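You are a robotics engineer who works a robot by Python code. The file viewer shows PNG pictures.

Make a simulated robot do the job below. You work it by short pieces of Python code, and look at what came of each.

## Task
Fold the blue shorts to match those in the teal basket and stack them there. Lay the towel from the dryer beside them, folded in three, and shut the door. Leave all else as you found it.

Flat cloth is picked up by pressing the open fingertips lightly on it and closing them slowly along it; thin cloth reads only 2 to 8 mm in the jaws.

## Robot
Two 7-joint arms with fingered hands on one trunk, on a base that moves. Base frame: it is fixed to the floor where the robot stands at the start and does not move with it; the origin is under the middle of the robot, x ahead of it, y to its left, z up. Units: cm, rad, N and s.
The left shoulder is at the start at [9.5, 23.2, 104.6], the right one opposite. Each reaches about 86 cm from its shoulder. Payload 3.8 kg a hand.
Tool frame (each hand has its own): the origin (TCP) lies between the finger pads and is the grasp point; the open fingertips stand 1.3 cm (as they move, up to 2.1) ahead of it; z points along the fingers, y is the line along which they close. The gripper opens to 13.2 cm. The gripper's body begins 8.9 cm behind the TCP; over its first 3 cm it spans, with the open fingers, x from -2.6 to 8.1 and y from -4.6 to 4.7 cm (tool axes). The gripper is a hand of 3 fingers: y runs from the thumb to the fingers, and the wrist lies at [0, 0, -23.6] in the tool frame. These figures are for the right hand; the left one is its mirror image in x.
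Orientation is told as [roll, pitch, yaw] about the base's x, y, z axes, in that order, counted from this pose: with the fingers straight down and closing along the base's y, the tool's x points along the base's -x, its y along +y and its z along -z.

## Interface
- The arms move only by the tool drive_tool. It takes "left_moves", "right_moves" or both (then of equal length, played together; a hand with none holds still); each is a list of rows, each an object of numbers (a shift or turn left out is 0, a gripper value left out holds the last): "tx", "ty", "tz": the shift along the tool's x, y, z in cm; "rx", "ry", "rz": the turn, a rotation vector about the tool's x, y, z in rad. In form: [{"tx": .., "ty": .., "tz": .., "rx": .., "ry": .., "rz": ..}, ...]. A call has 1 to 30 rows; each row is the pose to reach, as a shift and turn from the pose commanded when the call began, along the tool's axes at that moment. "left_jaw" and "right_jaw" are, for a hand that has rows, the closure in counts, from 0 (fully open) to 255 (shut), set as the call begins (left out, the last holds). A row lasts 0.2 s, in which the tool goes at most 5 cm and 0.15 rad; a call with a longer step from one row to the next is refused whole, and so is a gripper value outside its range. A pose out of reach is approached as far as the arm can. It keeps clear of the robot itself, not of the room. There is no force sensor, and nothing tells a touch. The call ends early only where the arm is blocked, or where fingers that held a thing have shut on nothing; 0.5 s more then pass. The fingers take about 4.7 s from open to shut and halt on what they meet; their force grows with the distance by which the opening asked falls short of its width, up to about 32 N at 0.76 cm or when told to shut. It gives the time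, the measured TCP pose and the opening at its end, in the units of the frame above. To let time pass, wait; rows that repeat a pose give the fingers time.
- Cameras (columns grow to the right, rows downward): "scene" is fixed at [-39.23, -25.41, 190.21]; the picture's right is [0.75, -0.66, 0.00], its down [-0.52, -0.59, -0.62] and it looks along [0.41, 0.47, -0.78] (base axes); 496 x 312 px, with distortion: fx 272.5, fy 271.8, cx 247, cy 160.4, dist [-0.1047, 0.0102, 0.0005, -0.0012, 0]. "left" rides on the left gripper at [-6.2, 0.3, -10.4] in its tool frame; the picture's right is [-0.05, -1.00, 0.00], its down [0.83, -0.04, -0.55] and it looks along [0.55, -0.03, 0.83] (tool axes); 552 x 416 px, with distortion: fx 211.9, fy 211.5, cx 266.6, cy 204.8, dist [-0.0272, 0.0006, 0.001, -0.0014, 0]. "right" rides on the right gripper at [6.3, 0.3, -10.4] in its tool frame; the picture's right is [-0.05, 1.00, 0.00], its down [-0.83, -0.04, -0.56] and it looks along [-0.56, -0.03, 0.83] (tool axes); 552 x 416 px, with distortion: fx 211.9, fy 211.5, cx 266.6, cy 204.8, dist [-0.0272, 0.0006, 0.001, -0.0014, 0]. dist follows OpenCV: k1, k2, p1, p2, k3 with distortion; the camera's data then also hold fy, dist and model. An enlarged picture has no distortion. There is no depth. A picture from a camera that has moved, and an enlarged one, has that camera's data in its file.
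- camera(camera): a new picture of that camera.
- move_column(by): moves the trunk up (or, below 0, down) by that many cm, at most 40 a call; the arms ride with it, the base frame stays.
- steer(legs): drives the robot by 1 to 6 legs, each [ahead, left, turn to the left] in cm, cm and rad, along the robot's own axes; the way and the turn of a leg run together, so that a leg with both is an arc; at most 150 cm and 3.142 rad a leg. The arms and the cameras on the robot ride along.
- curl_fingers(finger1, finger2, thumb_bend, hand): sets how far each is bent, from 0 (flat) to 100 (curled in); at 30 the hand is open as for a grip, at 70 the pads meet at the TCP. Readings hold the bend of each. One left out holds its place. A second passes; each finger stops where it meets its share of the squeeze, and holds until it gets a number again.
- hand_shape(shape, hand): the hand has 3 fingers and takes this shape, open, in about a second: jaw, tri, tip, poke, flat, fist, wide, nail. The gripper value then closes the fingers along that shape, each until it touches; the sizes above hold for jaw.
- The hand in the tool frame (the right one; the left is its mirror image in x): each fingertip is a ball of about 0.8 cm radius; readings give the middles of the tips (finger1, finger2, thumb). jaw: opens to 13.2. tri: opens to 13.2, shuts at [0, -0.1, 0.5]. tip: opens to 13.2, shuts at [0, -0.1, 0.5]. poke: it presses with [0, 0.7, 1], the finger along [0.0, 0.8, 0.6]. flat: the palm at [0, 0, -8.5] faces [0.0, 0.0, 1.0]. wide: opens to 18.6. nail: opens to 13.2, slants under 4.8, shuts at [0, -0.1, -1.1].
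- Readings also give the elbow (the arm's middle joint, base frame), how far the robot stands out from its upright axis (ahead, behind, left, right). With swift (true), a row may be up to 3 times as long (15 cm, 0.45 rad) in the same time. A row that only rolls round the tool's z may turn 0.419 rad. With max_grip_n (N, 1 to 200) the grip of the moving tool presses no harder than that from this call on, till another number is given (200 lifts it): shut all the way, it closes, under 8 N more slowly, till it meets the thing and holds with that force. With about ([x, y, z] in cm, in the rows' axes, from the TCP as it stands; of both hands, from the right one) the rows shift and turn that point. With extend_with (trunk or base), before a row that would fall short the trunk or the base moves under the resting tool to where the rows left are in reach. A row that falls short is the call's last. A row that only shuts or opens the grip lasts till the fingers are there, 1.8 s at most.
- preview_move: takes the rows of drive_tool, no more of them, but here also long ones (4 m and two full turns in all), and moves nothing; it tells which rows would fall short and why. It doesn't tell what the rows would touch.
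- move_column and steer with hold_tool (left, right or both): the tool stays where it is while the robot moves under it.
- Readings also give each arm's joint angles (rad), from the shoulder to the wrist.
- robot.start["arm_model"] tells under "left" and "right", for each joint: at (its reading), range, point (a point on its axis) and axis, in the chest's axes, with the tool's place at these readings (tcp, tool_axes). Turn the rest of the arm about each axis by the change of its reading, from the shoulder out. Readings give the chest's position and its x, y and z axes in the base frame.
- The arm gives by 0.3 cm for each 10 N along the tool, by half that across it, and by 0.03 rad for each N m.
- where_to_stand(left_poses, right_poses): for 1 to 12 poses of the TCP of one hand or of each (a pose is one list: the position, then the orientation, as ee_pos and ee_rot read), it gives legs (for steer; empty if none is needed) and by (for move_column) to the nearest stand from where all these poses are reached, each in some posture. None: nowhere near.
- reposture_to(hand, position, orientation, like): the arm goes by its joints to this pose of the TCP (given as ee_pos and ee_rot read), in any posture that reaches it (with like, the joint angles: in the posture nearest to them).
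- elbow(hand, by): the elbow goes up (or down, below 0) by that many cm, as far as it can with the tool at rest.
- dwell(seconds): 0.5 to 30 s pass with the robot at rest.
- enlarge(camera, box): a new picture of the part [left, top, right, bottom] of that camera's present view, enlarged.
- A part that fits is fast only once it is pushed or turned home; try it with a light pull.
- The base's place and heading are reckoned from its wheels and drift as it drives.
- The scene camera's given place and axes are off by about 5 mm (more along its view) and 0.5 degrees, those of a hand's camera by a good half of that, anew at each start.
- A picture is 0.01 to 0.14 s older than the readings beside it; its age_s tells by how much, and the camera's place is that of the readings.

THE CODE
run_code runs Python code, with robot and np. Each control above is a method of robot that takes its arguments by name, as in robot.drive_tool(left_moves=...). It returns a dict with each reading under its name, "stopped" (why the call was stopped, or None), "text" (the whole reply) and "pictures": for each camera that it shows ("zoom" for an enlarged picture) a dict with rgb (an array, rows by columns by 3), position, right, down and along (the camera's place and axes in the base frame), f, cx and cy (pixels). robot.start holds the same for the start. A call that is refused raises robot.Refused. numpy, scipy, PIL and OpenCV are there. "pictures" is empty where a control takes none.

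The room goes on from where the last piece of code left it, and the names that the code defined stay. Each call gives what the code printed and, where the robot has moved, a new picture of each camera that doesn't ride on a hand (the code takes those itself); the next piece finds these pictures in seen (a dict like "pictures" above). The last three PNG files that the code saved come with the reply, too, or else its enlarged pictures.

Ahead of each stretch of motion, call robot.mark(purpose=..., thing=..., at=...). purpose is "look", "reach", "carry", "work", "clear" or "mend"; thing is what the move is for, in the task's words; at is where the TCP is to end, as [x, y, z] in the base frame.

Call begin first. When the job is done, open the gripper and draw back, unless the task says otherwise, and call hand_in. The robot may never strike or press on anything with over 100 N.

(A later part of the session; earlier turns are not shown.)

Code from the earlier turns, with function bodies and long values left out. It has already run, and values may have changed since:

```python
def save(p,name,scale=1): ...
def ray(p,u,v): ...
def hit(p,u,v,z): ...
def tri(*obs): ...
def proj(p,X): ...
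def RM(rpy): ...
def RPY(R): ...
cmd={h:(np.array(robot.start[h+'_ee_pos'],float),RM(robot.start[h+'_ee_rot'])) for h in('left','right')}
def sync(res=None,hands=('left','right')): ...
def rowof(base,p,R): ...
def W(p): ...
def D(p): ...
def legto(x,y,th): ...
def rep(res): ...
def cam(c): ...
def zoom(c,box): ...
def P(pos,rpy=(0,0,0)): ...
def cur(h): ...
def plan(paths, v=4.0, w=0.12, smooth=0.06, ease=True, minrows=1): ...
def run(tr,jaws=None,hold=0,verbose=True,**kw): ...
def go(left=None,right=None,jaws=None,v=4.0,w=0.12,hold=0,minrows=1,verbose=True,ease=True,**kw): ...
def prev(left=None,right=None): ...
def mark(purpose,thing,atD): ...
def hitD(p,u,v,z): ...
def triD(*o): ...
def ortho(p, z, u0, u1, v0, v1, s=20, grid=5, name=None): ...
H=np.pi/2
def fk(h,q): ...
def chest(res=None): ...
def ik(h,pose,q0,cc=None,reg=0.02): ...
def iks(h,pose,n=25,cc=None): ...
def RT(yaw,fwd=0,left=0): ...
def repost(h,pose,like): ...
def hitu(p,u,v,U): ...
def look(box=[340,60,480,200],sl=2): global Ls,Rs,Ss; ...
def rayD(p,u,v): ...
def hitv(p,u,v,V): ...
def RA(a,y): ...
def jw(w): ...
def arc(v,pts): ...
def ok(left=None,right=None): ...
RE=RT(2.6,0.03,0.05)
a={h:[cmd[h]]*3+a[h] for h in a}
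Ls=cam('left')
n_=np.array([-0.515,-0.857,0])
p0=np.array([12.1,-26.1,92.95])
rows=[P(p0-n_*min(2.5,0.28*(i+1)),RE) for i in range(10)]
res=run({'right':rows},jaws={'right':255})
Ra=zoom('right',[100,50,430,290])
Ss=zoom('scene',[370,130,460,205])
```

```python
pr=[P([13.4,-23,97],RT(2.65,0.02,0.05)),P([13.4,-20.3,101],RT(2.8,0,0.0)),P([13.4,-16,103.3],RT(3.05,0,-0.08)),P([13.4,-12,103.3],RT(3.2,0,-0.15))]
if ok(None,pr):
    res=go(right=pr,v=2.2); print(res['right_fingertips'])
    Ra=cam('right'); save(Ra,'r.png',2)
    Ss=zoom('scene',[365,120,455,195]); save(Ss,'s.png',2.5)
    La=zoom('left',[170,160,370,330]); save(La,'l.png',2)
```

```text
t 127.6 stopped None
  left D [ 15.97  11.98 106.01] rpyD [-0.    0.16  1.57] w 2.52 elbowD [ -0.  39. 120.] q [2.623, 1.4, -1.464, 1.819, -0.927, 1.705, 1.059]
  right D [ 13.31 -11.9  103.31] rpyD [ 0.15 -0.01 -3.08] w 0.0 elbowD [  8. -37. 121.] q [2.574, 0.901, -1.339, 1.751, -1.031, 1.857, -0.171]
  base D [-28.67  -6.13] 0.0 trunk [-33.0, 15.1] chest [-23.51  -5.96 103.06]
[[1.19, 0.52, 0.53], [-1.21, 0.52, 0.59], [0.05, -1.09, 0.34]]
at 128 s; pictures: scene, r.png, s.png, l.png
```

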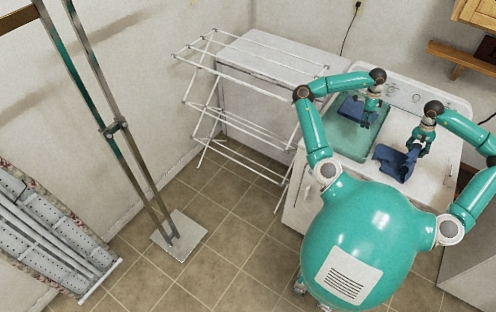

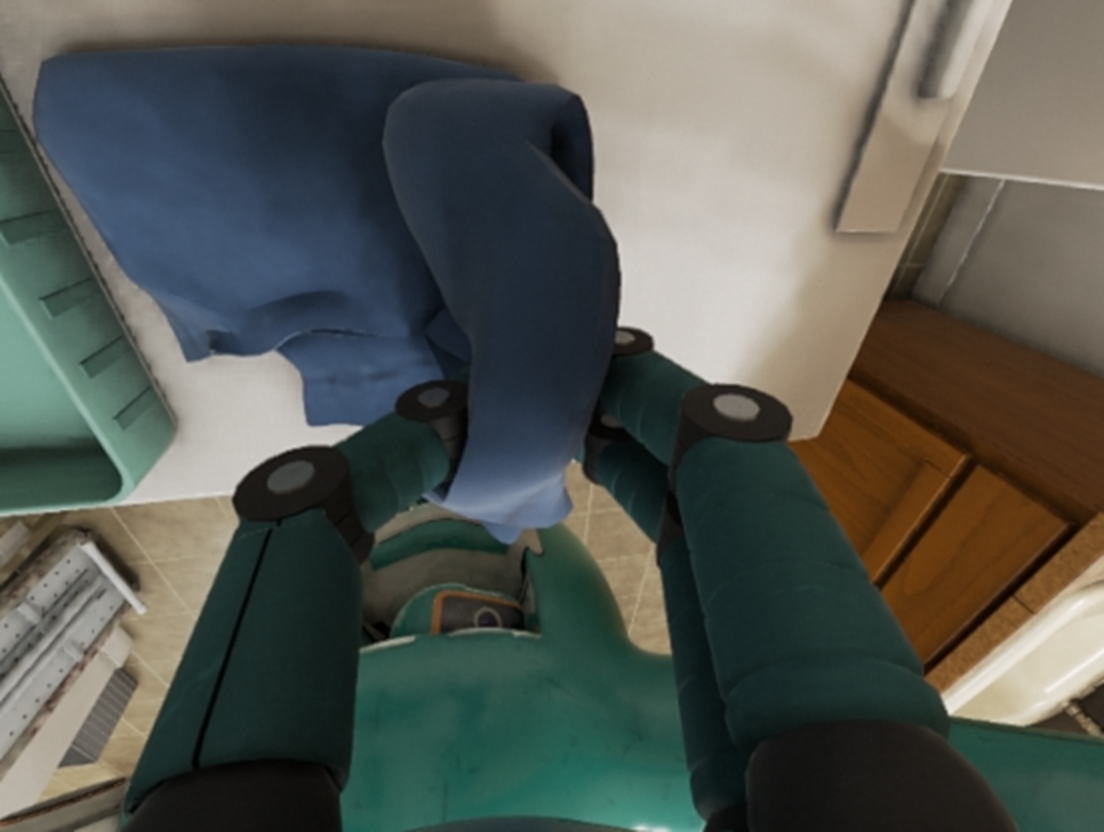

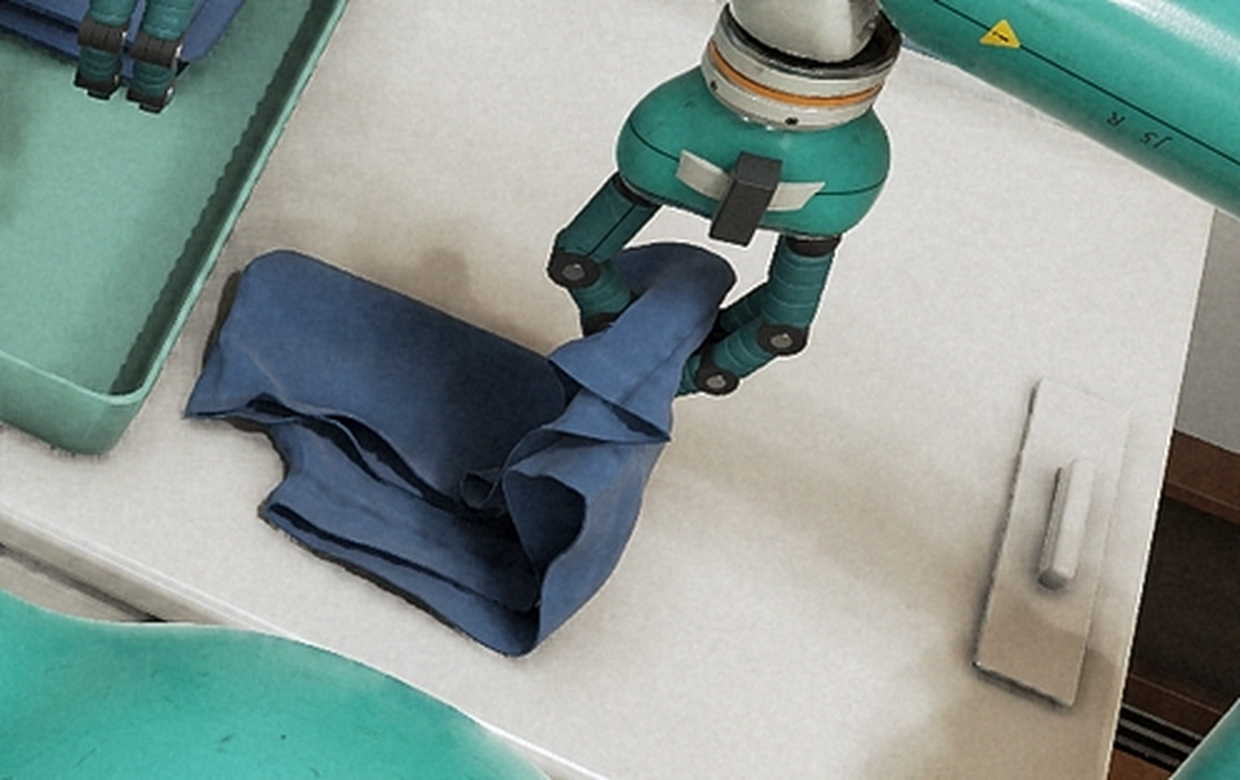

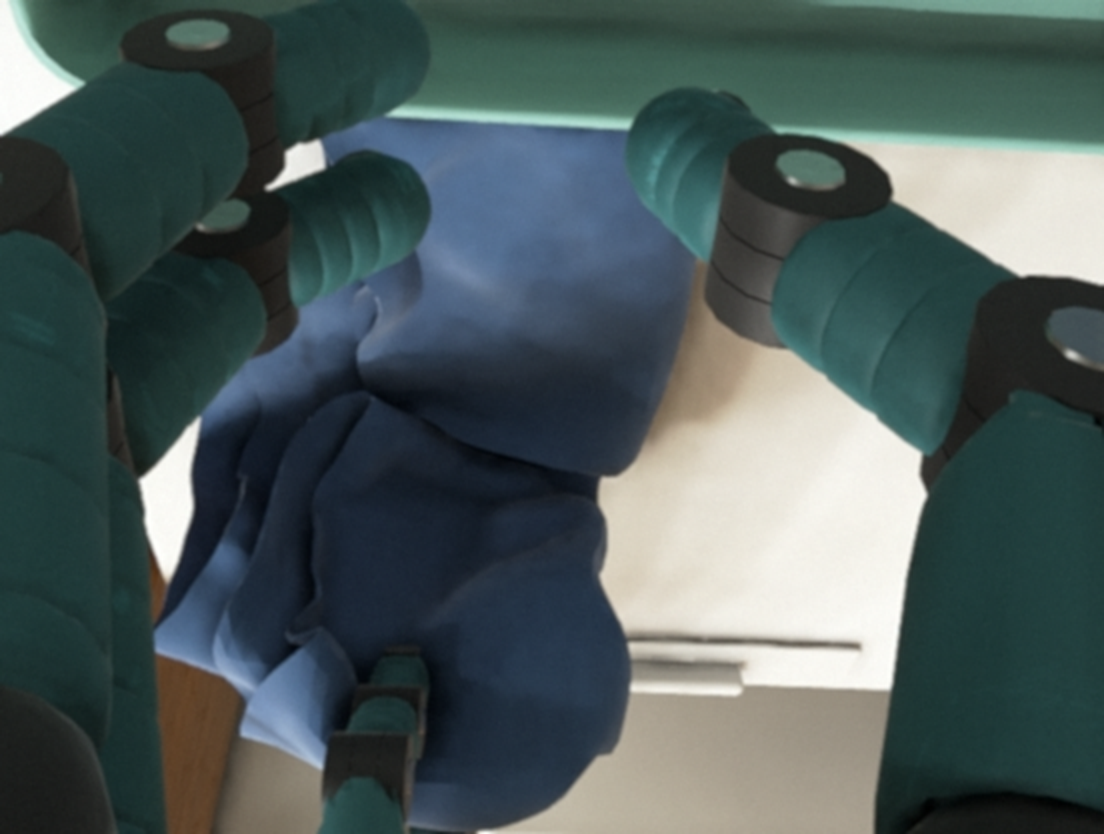

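```python
pr=[P([13.4,-8.5,101.8],RT(3.3,0,-0.27)),P([13.4,-6,99],RT(3.38,0,-0.4)),P([13.4,-5,96.6],RT(3.42,0,-0.5))]
pl=[P([24,12,106],RT(H,0,-0.1)),P([29,10,106],RT(H,0,-0.1)),P([31,8,106],RT(H,0,-0.1))]
if ok(pl,pr):
    res=go(left=pl,right=pr,v=2.6); print(res['right_fingertips'])
    Ra=cam('right'); save(Ra,'r.png',2)
    Ss=zoom('scene',[365,120,445,190]); save(Ss,'s.png',2.5)
    La=cam('left'); save(La,'l.png',2)
```

```text
t 129.9 stopped None
  left D [ 30.96   7.99 106.01] rpyD [0.   0.1  1.57] w 2.52 elbowD [  8.  27. 120.] q [2.557, 0.949, -1.548, 1.079, -1.072, 1.787, 0.726]
  right D [13.38 -4.97 96.67] rpyD [ 0.48 -0.13 -2.9 ] w 0.0 elbowD [  8. -23. 121.] q [2.642, 0.464, -1.606, 1.485, -1.049, 1.908, -0.363]
  base D [-28.67  -6.13] 0.0 trunk [-33.0, 15.1] chest [-23.46  -5.96 102.97]
[[1.19, 0.52, 0.53], [-1.21, 0.52, 0.59], [-0.01, -0.95, 0.28]]
at 130 s; pictures: scene, r.png, s.png, l.png
```

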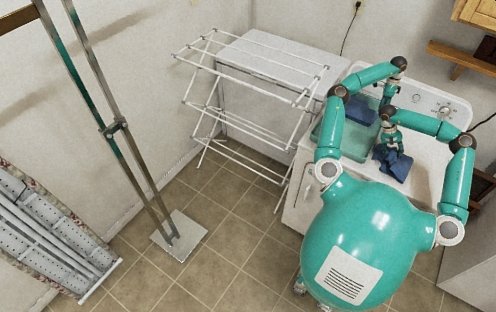

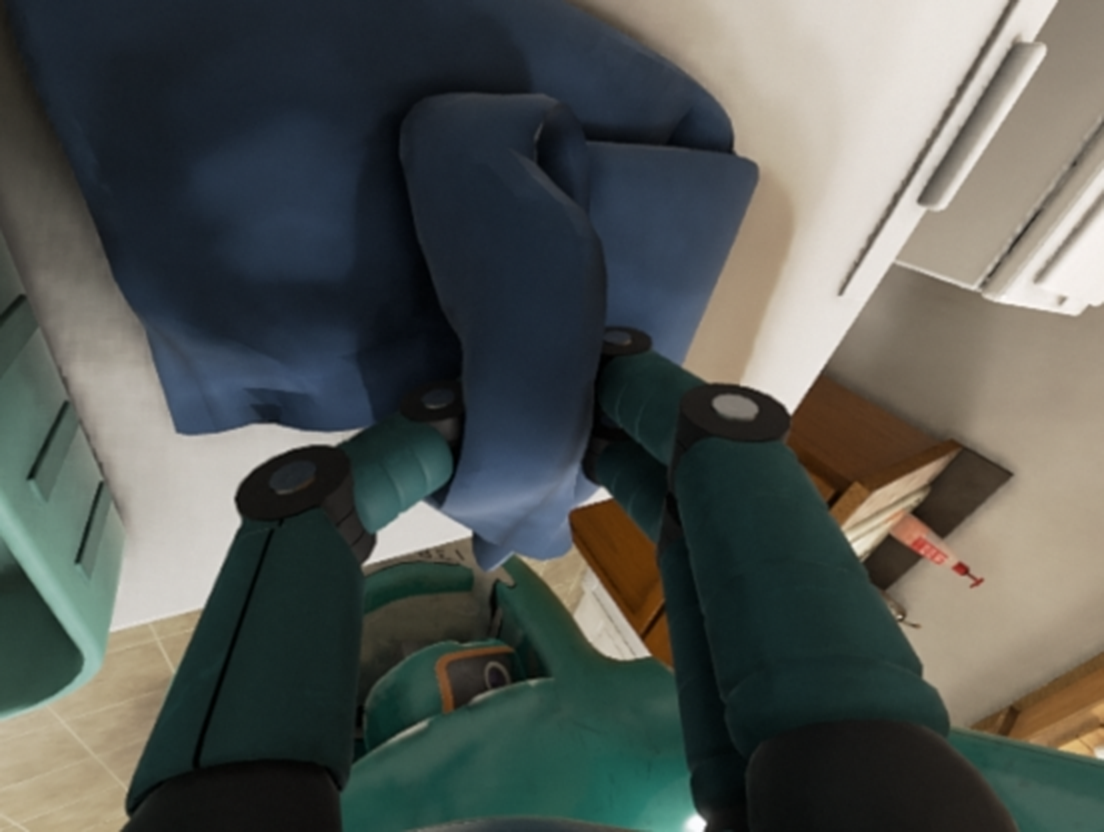

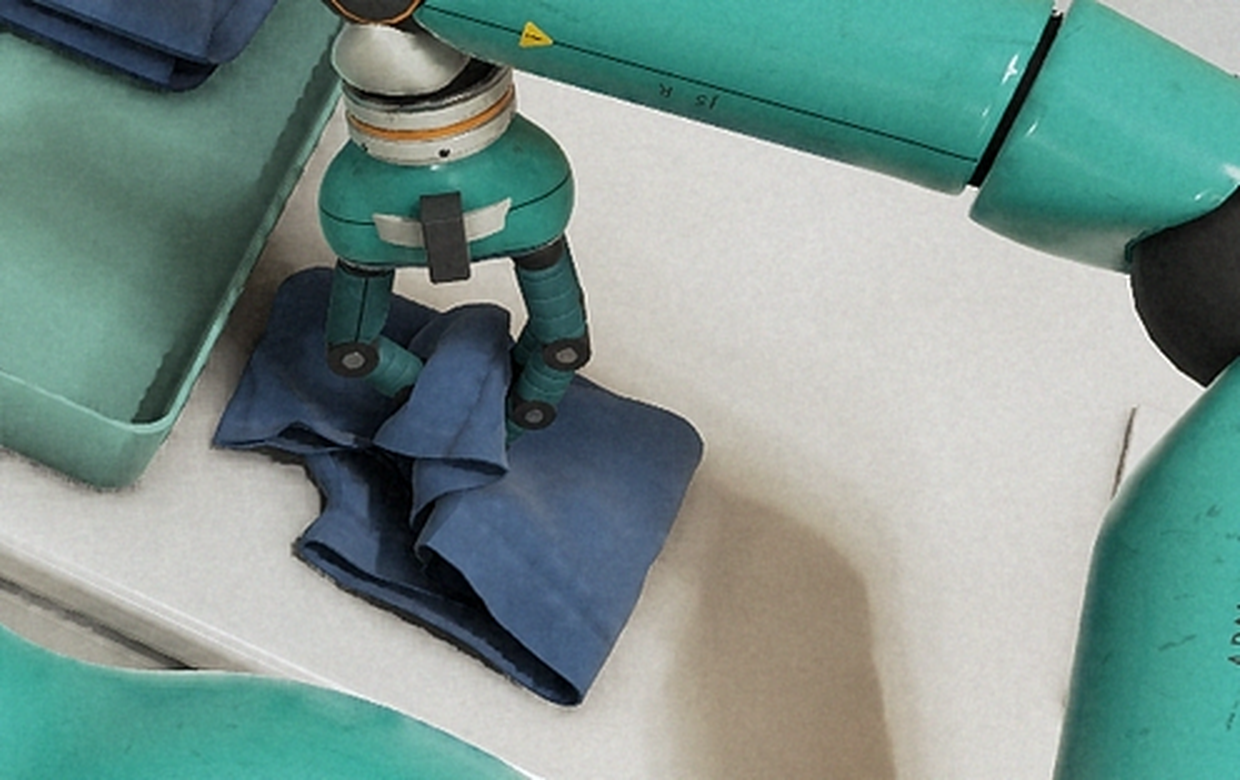

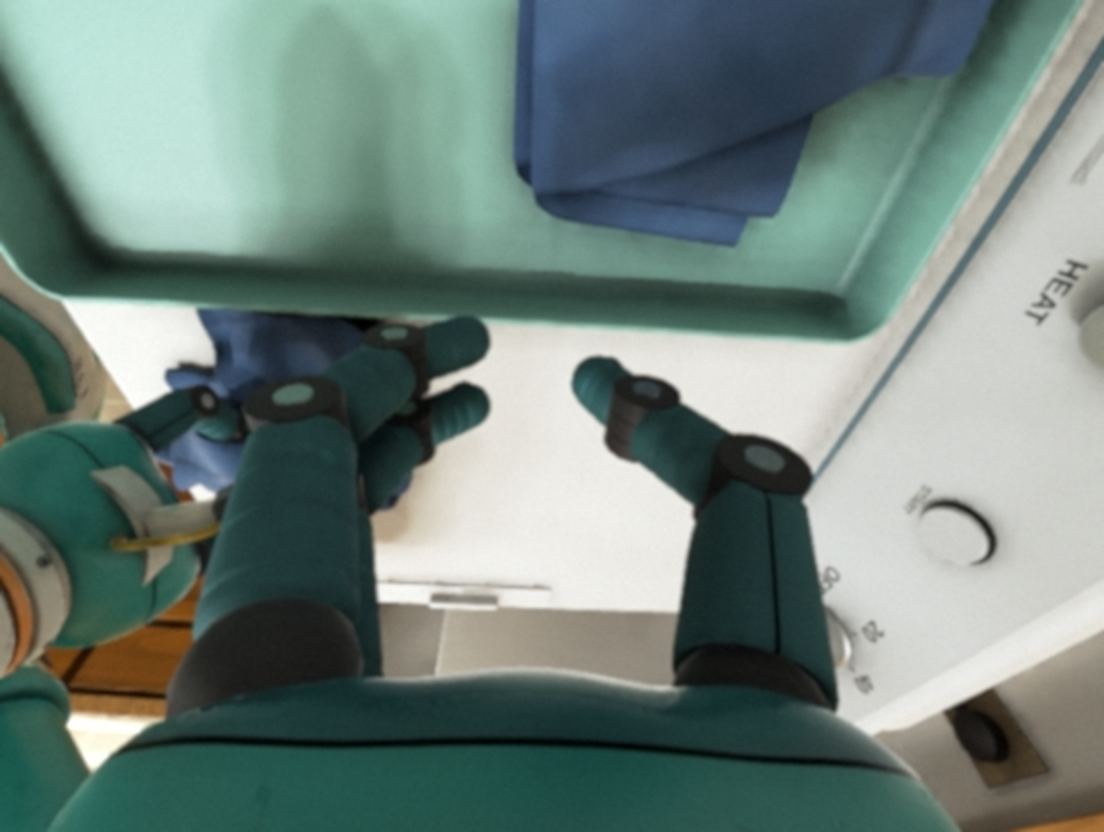

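```python
print('fold far',triD((Ss,702/2.5,440/2.5),(Ra,757/2,165/2)))
print('fold near',hitD(Ss,580/2.5,703/2.5,92.5),hitD(Ss,580/2.5,703/2.5,93))
print('waist bottom corner',hitD(Ss,297/2.5,548/2.5,92.2))
print('waist top corner',[hitD(Ss,420/2.5,548/2.5,z_) for z_ in (94,95,96)])
print('hem bottom corner',triD((Ss,215/2.5,444/2.5),(Ra,177/2,432/2)))
```

```text
fold far (array([ 20.24, -14.67,  93.41]), [0.1, 0.1])
fold near [  3.79 -13.73  92.5 ] [  3.32 -13.62  93.  ]
waist bottom corner [ 5.57 -1.73 92.2 ]
waist top corner [array([ 6.73, -5.86, 94.  ]), array([ 5.74, -5.71, 95.  ]), array([ 4.76, -5.56, 96.  ])]
hem bottom corner (array([ 9.53,  3.54, 92.1 ]), [0.56, 0.56])
at 130 s; pictures: none, as the robot has not moved
```

```python
pr=[P([13.6,-2.7,96.6],RT(3.42,0,-0.5))]
if ok(None,pr):
    res=go(right=pr,v=1.5,verbose=False)
    mark('clear','blue shorts',[13,-10,107])
    a=plan({'right':[P([13.4,-0.8,98.3],RT(3.42,0,-0.42)),P([13.2,0.3,101],RT(3.35,0,-0.3))]},v=1.5)
    a['right']=[P([13.6,-2.7,96.9],RT(3.42,0,-0.5))]*6+a['right']
    res=run(a,jaws={'right':jw(4.5)})
    Ra=cam('right'); save(Ra,'r.png',2)
    Ss=zoom('scene',[365,120,445,190]); save(Ss,'s.png',2.5)
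```

```text
t 133.5 stopped None
  left D [ 30.94   7.98 106.02] rpyD [0.   0.1  1.57] w 2.52 elbowD [  8.  27. 120.] q [2.557, 0.951, -1.548, 1.082, -1.072, 1.785, 0.728]
  right D [ 13.13   0.32 101.06] rpyD [ 0.29 -0.06 -2.94] w 4.63 elbowD [  7. -22. 122.] q [2.69, 0.438, -1.503, 1.347, -1.014, 1.868, -0.326]
  base D [-28.67  -6.12] 0.0 trunk [-33.0, 15.1] chest [-23.46  -5.97 102.97]
at 134 s; pictures: scene, r.png, s.png
```

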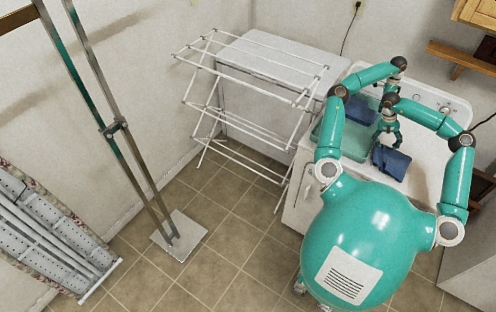

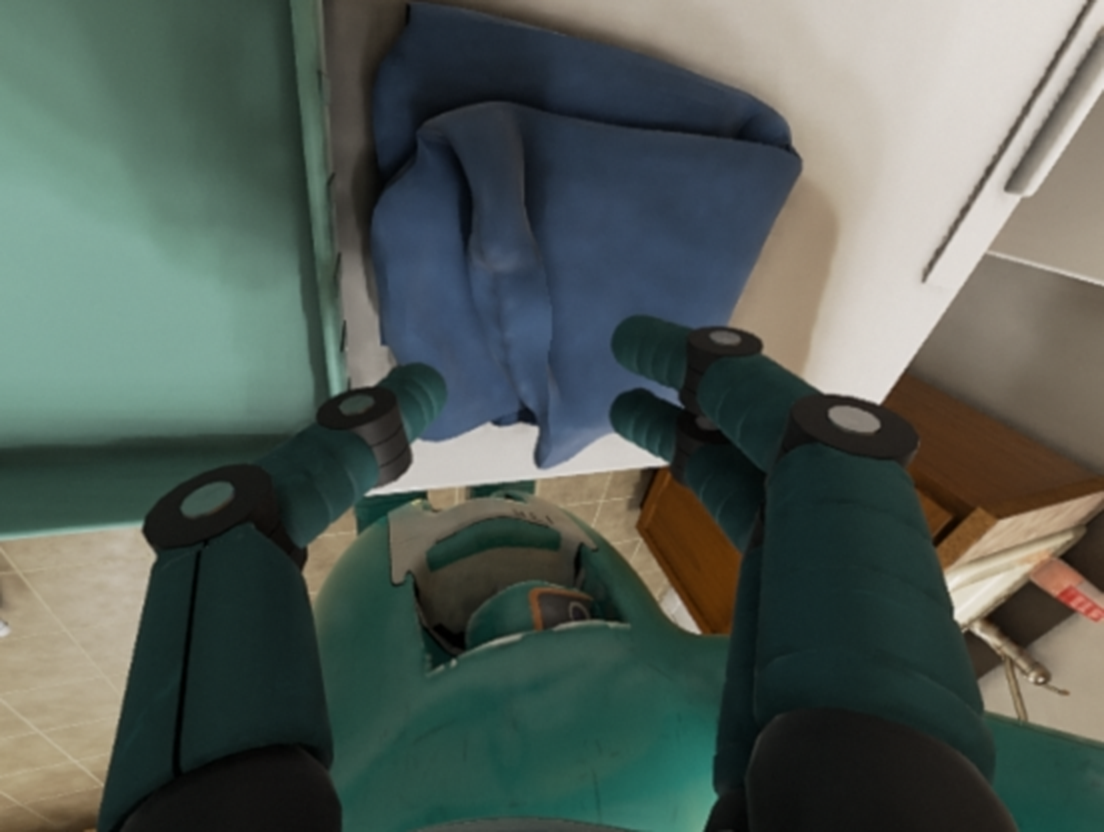

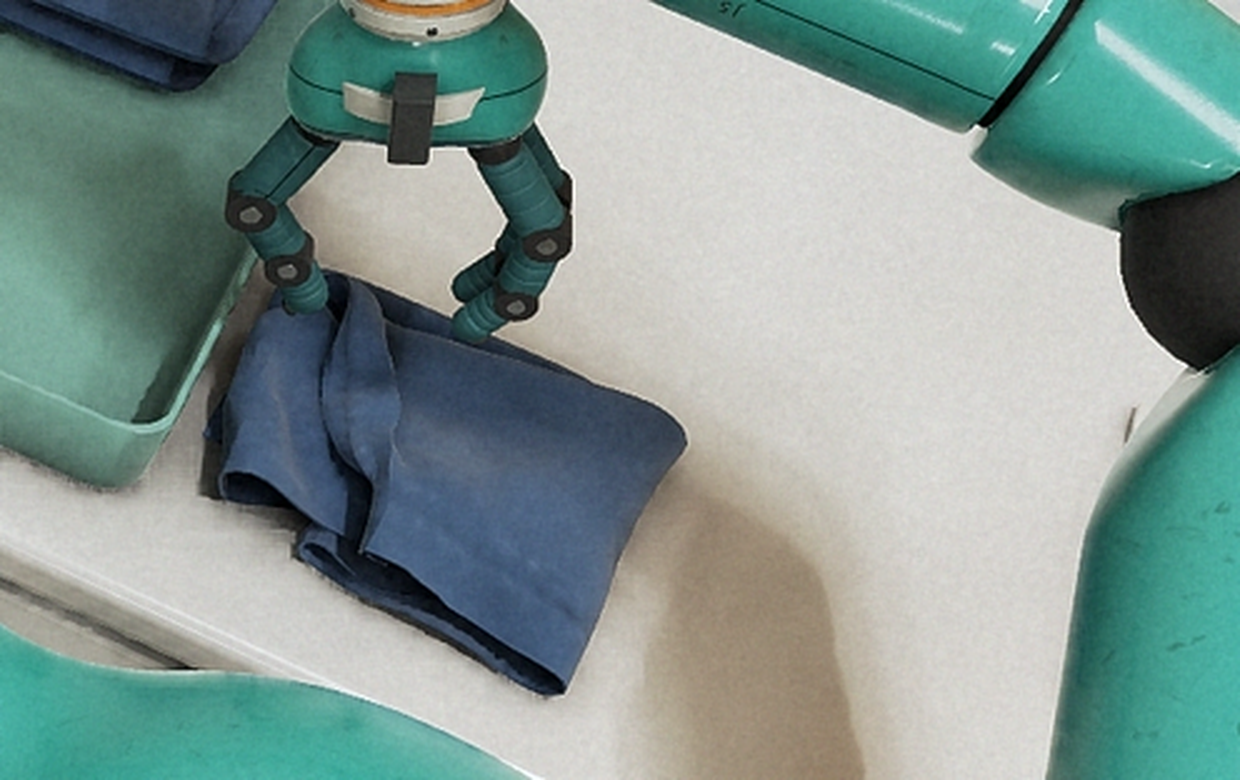

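```python
pr=[P([13,-3,105],RT(3.2,0,-0.15)),P([14,-18,107],RT(2.4)),P([15,-28,106],RT(1.7,0,0.1)),P([15,-29,106],RT(H,0,0.15))]
pl=[P([31,8,106],RT(H,0,-0.1)),P([29,5,106],RT(H,0,-0.05)),P([22,-3,105],RT(H)),P([19,-6.5,103.5],RT(H))]
mark('reach','folded blue shorts (creased edge)',[19,-6.5,103.5])
if ok(pl,pr):
    res=go(left=pl,right=pr,jaws={'left':jw(7.4)},v=3.8,w=0.14)
    Ra=zoom('right',[140,60,420,290]); save(Ra,'r.png',2)
    Ss=zoom('scene',[365,130,425,190]); save(Ss,'s.png',2.5)
    La=zoom('left',[60,0,400,290]); save(La,'l.png',2)
```

```text
t 137.0 stopped None
  left D [ 18.96  -6.51 103.5 ] rpyD [-0.    0.    1.57] w 7.31 elbowD [  8.  21. 123.] q [2.667, 0.778, -1.534, 1.471, -0.984, 1.656, 1.258]
  right D [ 14.97 -28.99 105.98] rpyD [ 0.   -0.15  1.57] w 4.63 elbowD [ -4. -54. 119.] q [2.69, 1.527, -1.555, 1.843, -0.918, 1.744, 0.956]
  base D [-28.67  -6.12] 0.0 trunk [-33.0, 15.1] chest [-23.45  -5.95 102.97]
at 137 s; pictures: scene, r.png, s.png, l.png
```

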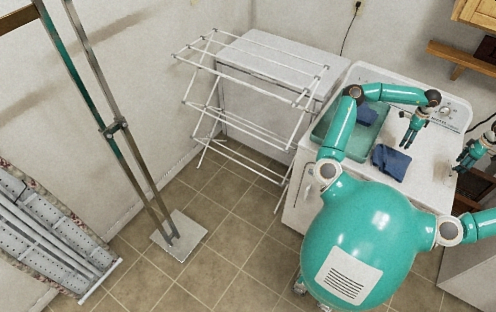

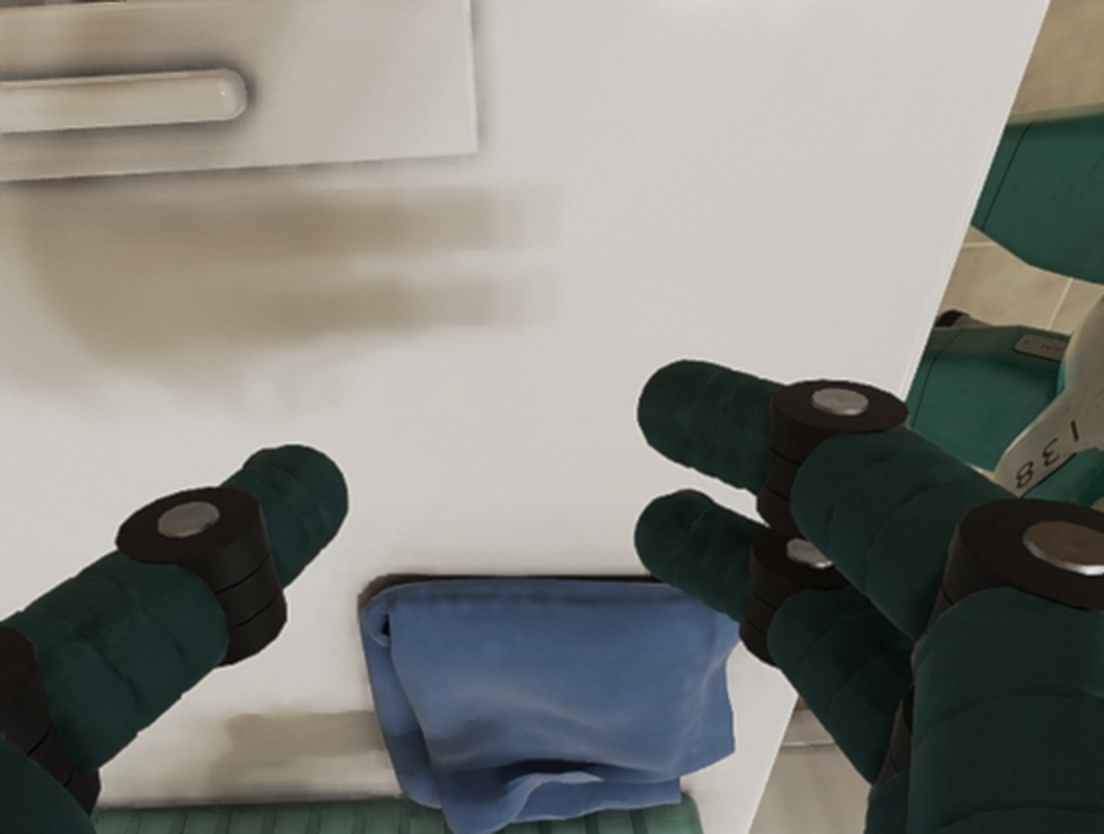

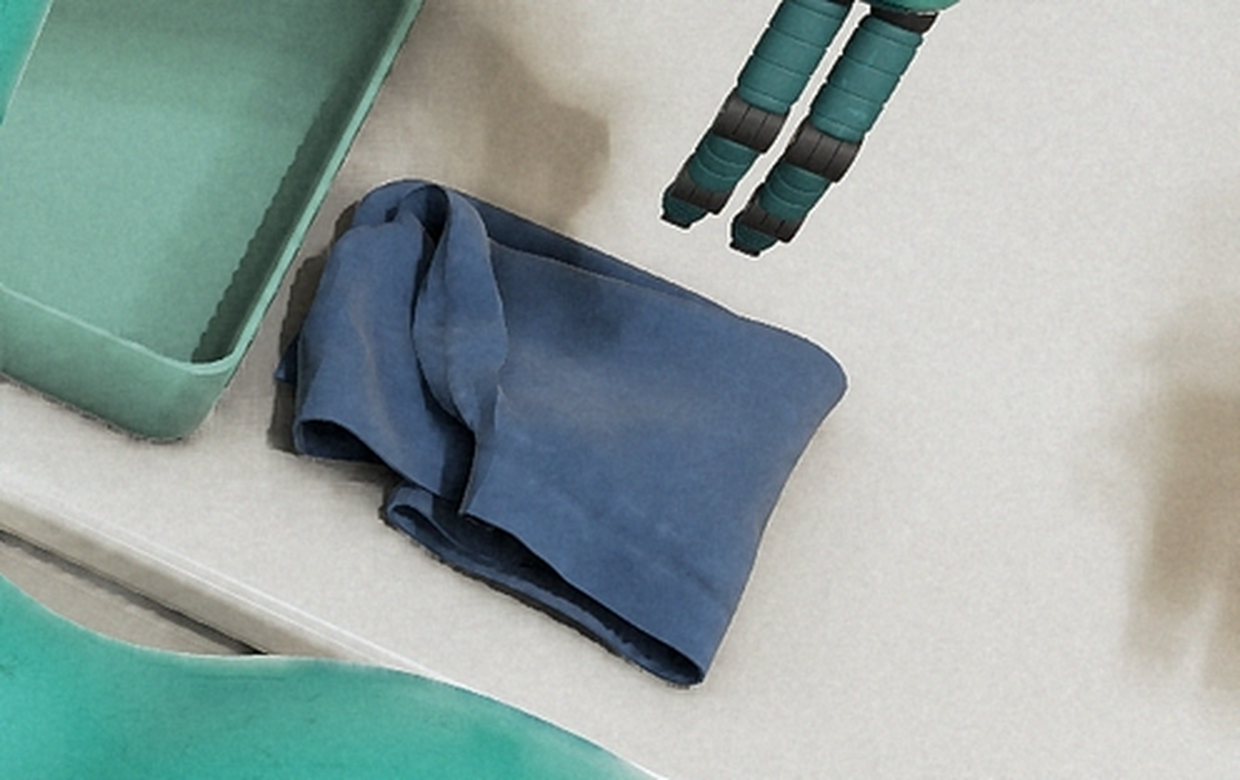

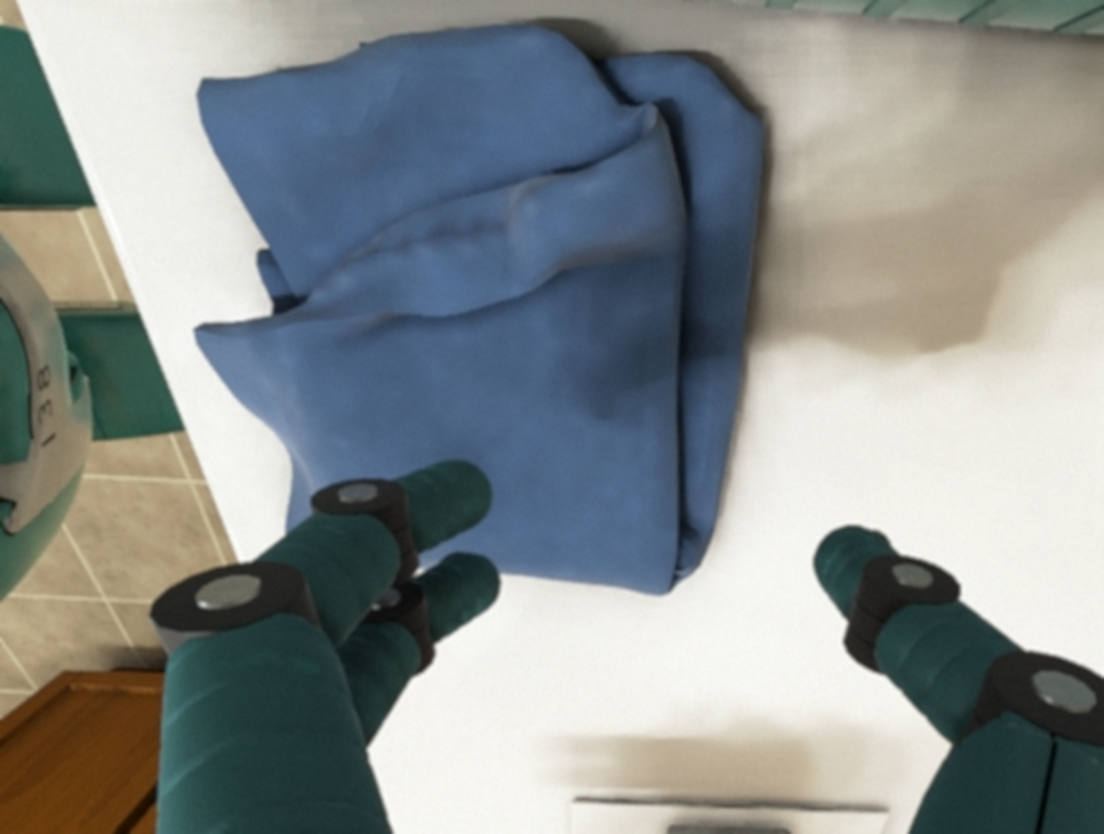

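```python
for nm,a_,b_ in [('top waist corner',(467,513),(197,330)),('top hem corner',(297,440),(203,82)),('spine far',(847,380),(668,594)),('top crease outer',(435,188),(653,103)),('bottom waist corner',(390,505),(260,252))]:
    print(nm,triD((Ss,a_[0]/2.5,a_[1]/2.5),(La,b_[0]/2,b_[1]/2)))
ortho(La,93.5,0,26,-18,8,s=32,name='o.png');
```

```text
top waist corner (array([ 4.77, -4.04, 94.62]), [0.14, 0.14])
top hem corner (array([ 6.2 ,  1.91, 93.01]), [0.1, 0.1])
spine far (array([ 19.72, -13.95,  93.5 ]), [0.04, 0.04])
top crease outer (array([18.36,  1.64, 95.77]), [0.04, 0.04])
bottom waist corner (array([ 5.93, -2.  , 92.18]), [0.22, 0.22])
at 137 s; pictures: o.png
```

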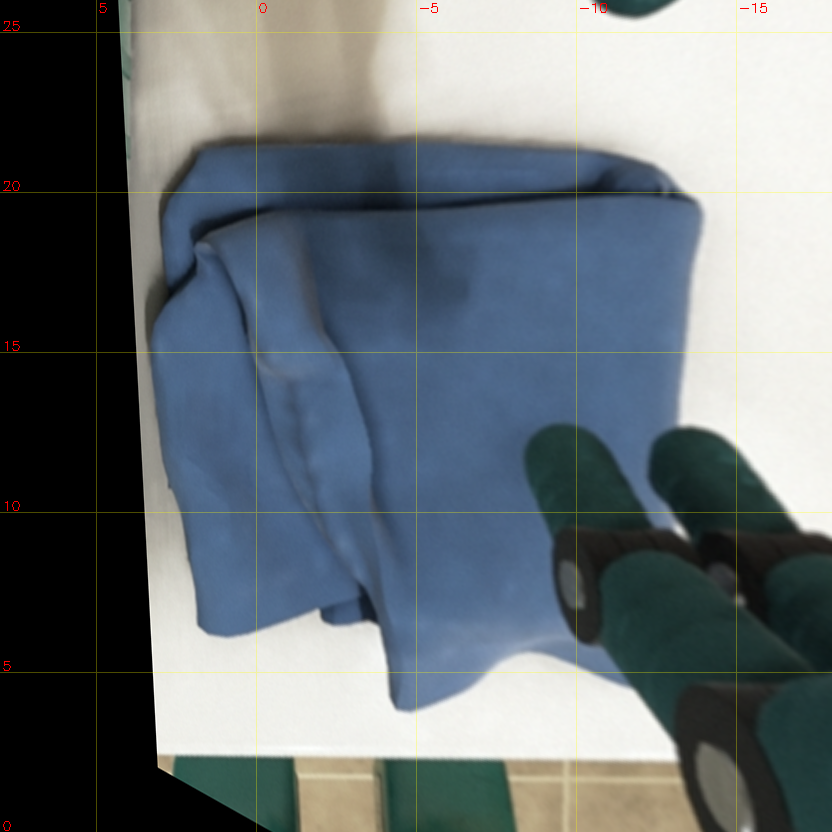

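```python
def tippose(F,R,s,side=1):
    return P(np.array(F)-R@np.array([0,side*s/2,0.5]),R)
Fp=np.array([14.6,-6.5,93.65])
tg=tippose(Fp,RT(H,-0.13),8.9); print(D(tg[0]))
te=tippose(Fp,RT(H,-0.33),3.4); print(D(te[0]))
if ok([tg,te]):
    res=go(left=[tippose(Fp+[0,0,3],RT(H,-0.12),8.9),tg],v=2.5); print(res['left_fingertips'])
    Ra=zoom('right',[170,150,400,320]); save(Ra,'r.png',2)
    La=zoom('left',[60,30,450,290]); save(La,'l.png',2)
```

```text
[19.08 -6.5  93.57]
[16.37 -6.5  93.57]
t 138.3 stopped None
  left D [19.09 -6.5  93.59] rpyD [0.13 0.   1.57] w 7.33 elbowD [ 10.  21. 118.] q [2.485, 0.754, -1.573, 1.524, -1.014, 1.548, 1.255]
  right D [ 14.96 -28.98 106.01] rpyD [ 0.   -0.15  1.57] w 4.63 elbowD [ -4. -54. 119.] q [2.69, 1.527, -1.553, 1.843, -0.92, 1.744, 0.956]
  base D [-28.67  -6.12] 0.0 trunk [-33.0, 15.1] chest [-23.47  -5.96 102.98]
[[-1.17, 4.41, 0.61], [1.2, 4.55, 0.49], [0.02, -4.65, 0.49]]
at 138 s; pictures: scene, r.png, l.png
```

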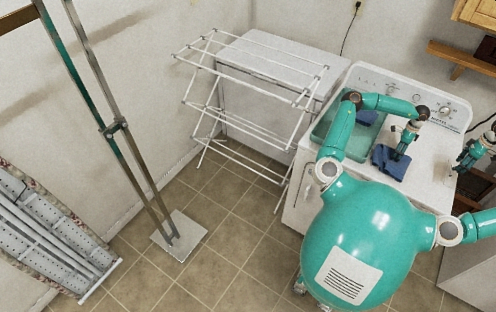

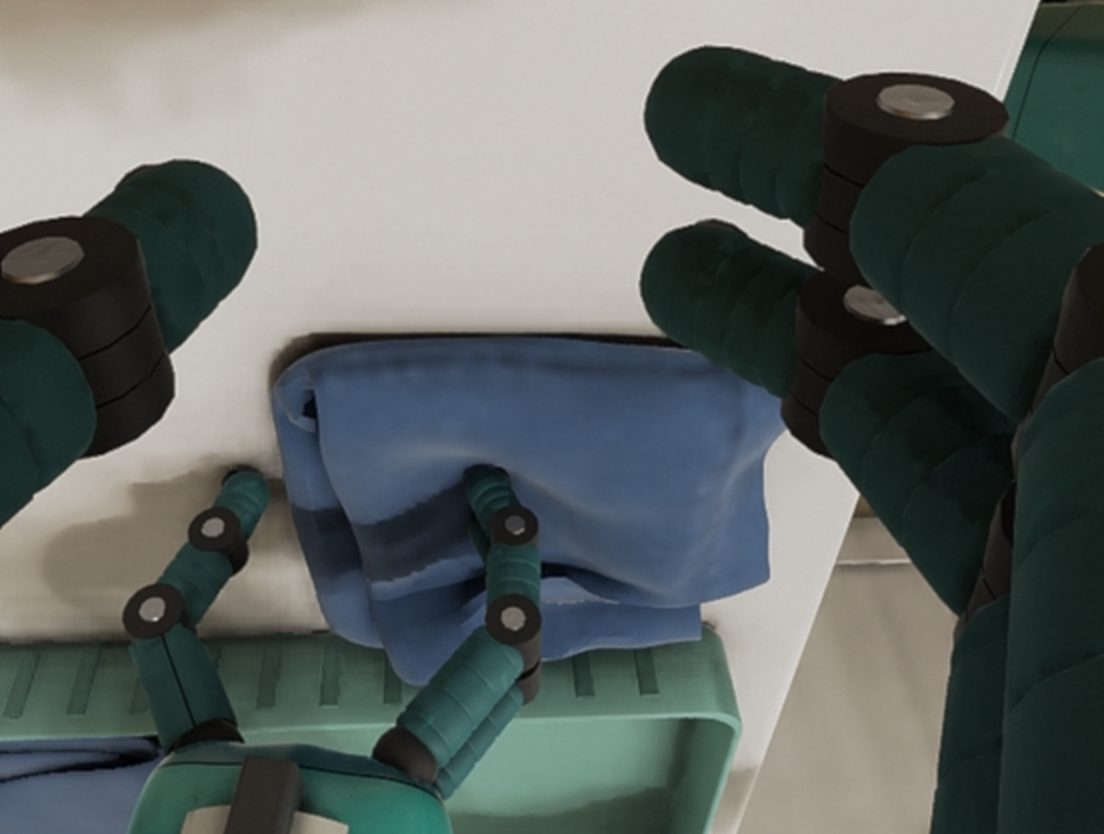

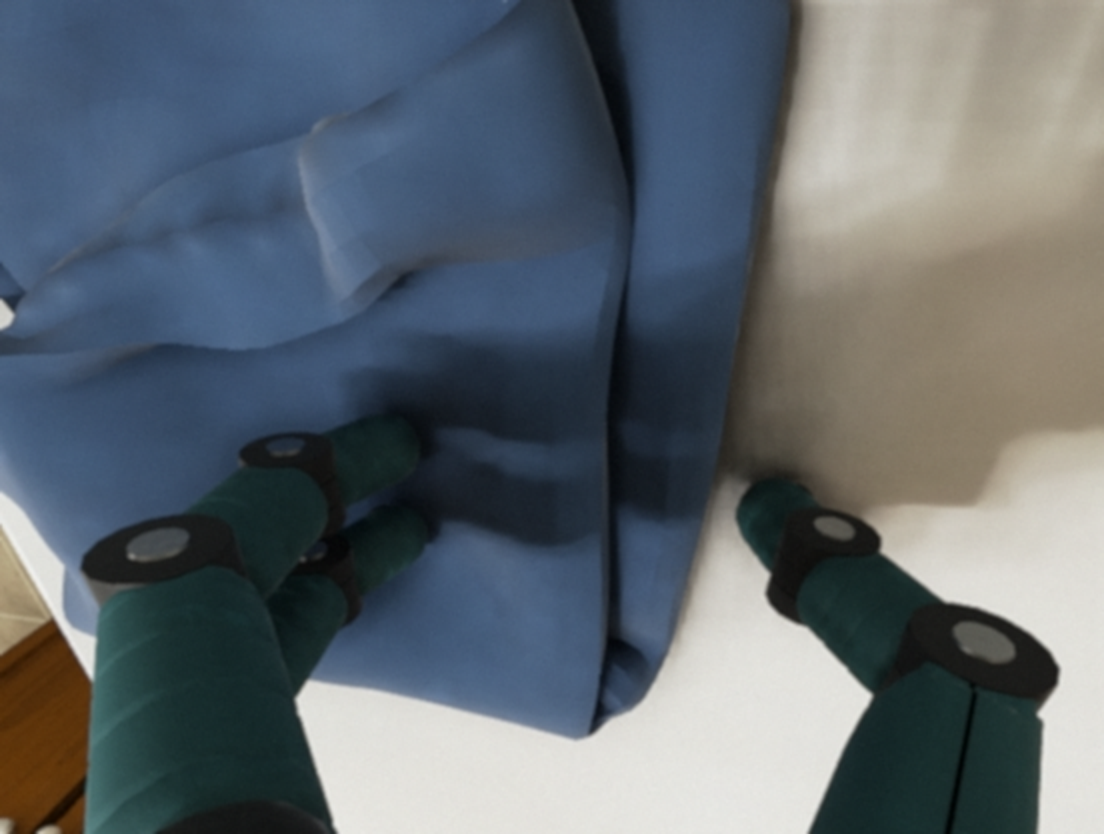

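```python
Fp=np.array([14.6,-6.5,93.3])
mark('work','folded blue shorts (pinch all layers)',[16.3,-6.5,93.3])
res=go(left=tippose(Fp,RT(H,-0.105),9.0),v=1.5)
rows=[]
for i in range(13):
    s=max(3.0,9.0-0.56*(i+1)); rows.append(tippose(Fp,RT(H,-np.arcsin(min(0.25,0.95/s))),s))
res=run({'left':rows},jaws={'left':255}); print(res['left_fingertips'])
Ra=zoom('right',[170,150,400,320]); save(Ra,'r.png',2)
La=zoom('left',[60,30,450,290]); save(La,'l.png',2)
Ss=zoom('scene',[365,130,425,190]); save(Ss,'s.png',2.5)
```

```text
t 138.8 stopped None
  left D [19.11 -6.5  93.47] rpyD [0.11 0.   1.57] w 7.34 elbowD [ 10.  21. 118.] q [2.491, 0.757, -1.576, 1.541, -1.03, 1.534, 1.267]
  right D [ 14.94 -28.98 106.01] rpyD [ 0.   -0.15  1.57] w 4.63 elbowD [ -4. -54. 119.] q [2.69, 1.527, -1.553, 1.843, -0.92, 1.744, 0.956]
  base D [-28.67  -6.12] 0.0 trunk [-33.0, 15.1] chest [-23.48  -5.95 102.98]
t 141.8 stopped None
  left D [16.15 -6.51 93.66] rpyD [0.25 0.   1.57] w 0.52 elbowD [ 11.  21. 117.] q [2.461, 0.754, -1.548, 1.532, -0.92, 1.59, 1.267]
  right D [ 14.92 -28.98 106.02] rpyD [ 0.   -0.15  1.57] w 4.63 elbowD [ -4. -54. 119.] q [2.69, 1.527, -1.553, 1.843, -0.92, 1.744, 0.956]
  base D [-28.67  -6.12] 0.0 trunk [-33.0, 15.1] chest [-23.5   -5.96 102.98]
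   left off cmd by [-0.03 -0.01  0.25]
[[-1.2, 1.32, 0.67], [1.24, 1.28, 0.66], [-0.02, -1.58, 0.47]]
at 142 s; pictures: scene, r.png, l.png, s.png
```

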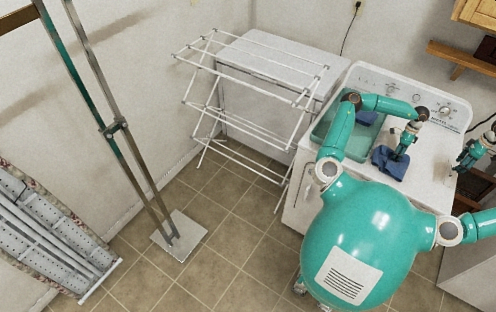

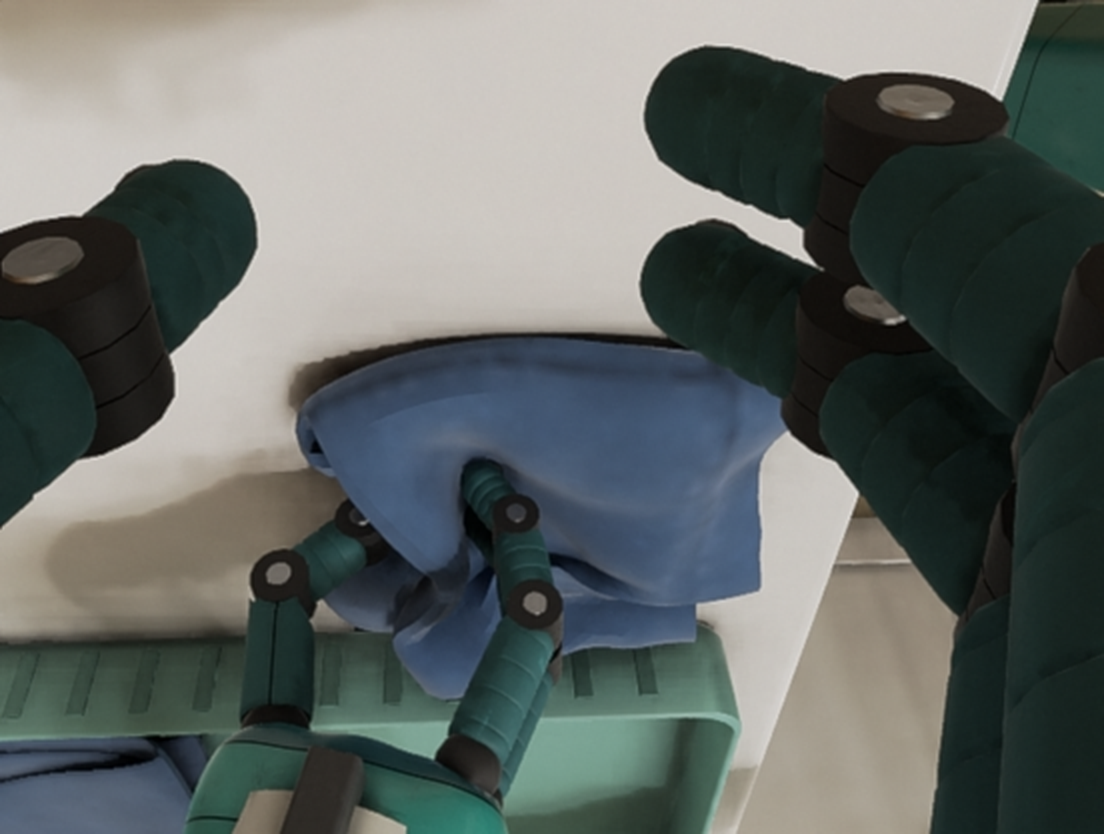

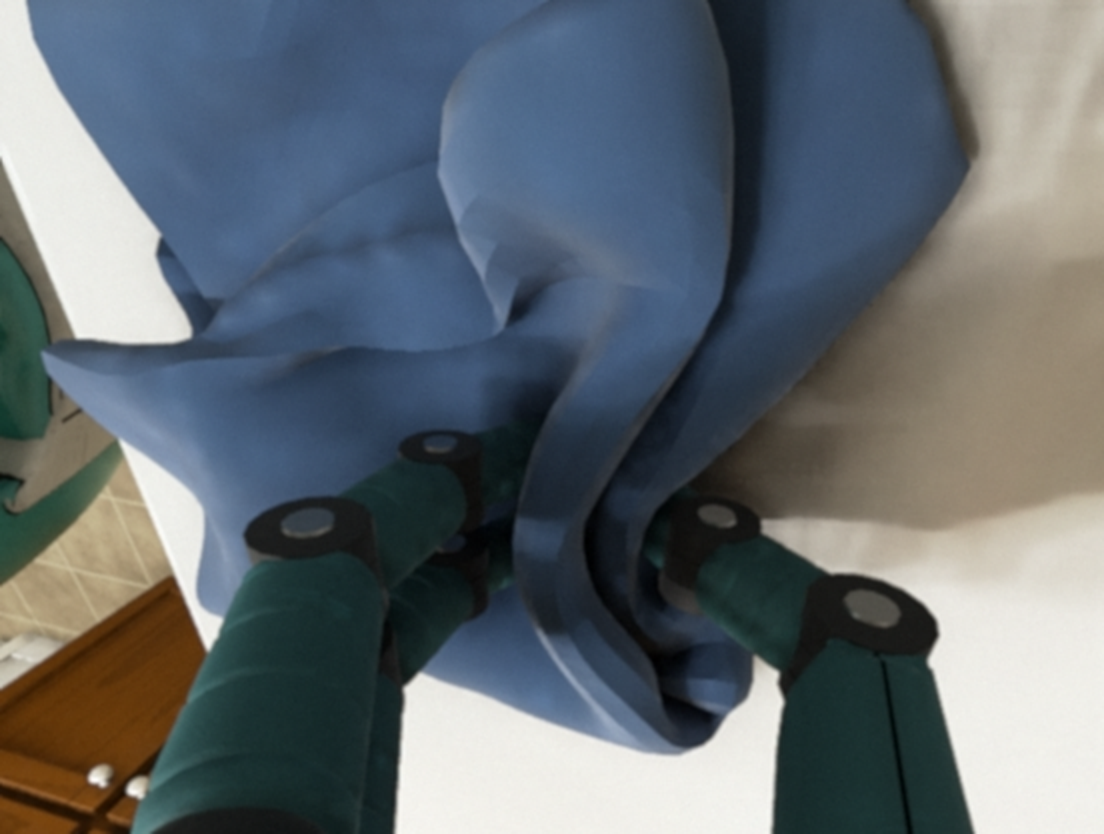

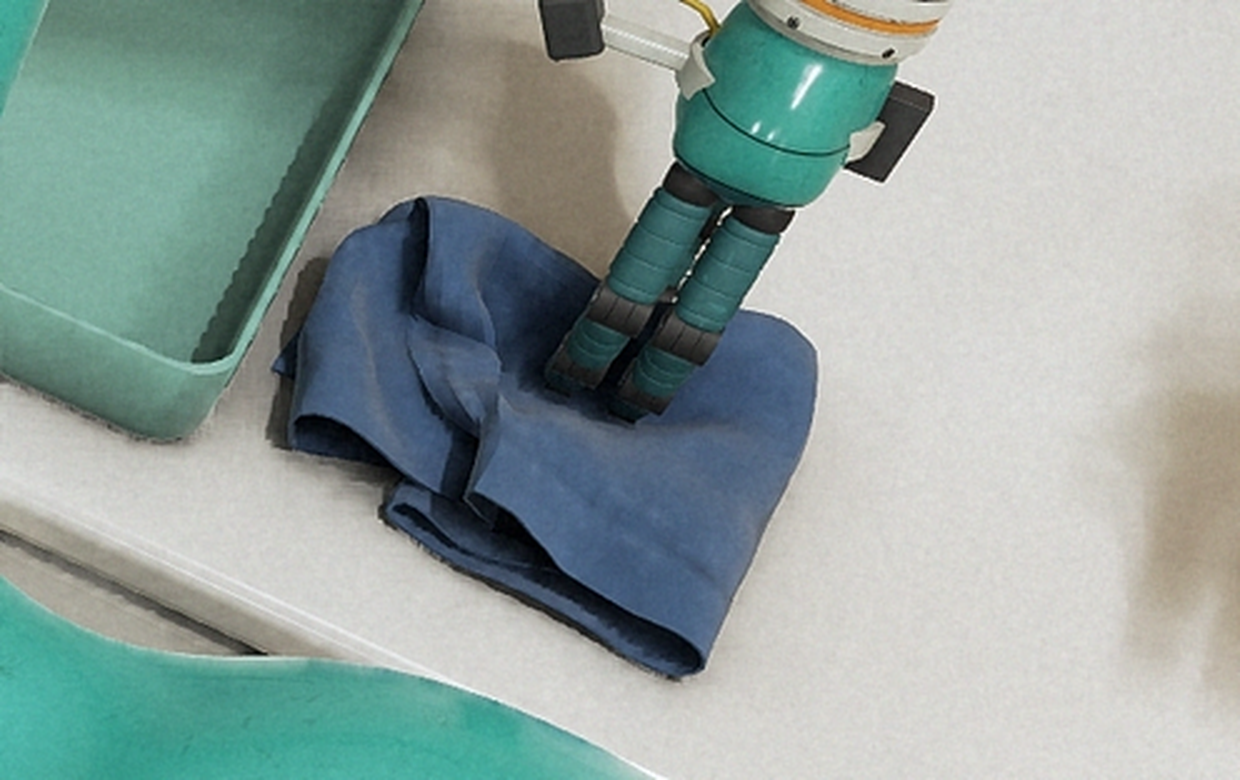

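```python
mark('carry','folded blue shorts',[36,20.7,96.5])
pl=[P([15.5,-6.8,98],RT(H,-0.25)),P([16,-6.8,103],RT(H,-0.22)),P([18,-6,108],RT(H-0.3,-0.1,0))]
if ok(pl):
    res=go(left=pl,v=2.6); print(res['left_fingertips'])
    Ra=cam('right'); save(Ra,'r.png',2)
    La=cam('left'); save(La,'l.png',2)
    Ss=zoom('scene',[365,115,445,190]); save(Ss,'s.png',2.5)
```

```text
t 144.0 stopped None
  left D [ 17.97  -6.   108.01] rpyD [0.1  0.03 1.27] w 0.7 elbowD [  8.  20. 123.] q [2.658, 0.737, -1.422, 1.292, -0.923, 1.857, 0.925]
  right D [ 14.97 -28.98 106.  ] rpyD [ 0.   -0.15  1.57] w 4.63 elbowD [ -4. -54. 119.] q [2.691, 1.525, -1.553, 1.841, -0.918, 1.745, 0.956]
  base D [-28.67  -6.12] 0.0 trunk [-33.0, 15.1] chest [-23.47  -5.98 102.9 ]
[[-1.24, 1.0, 0.47], [1.2, 1.02, 0.53], [-0.02, -1.24, 0.3]]
at 146 s; pictures: scene, r.png, l.png, s.png
```

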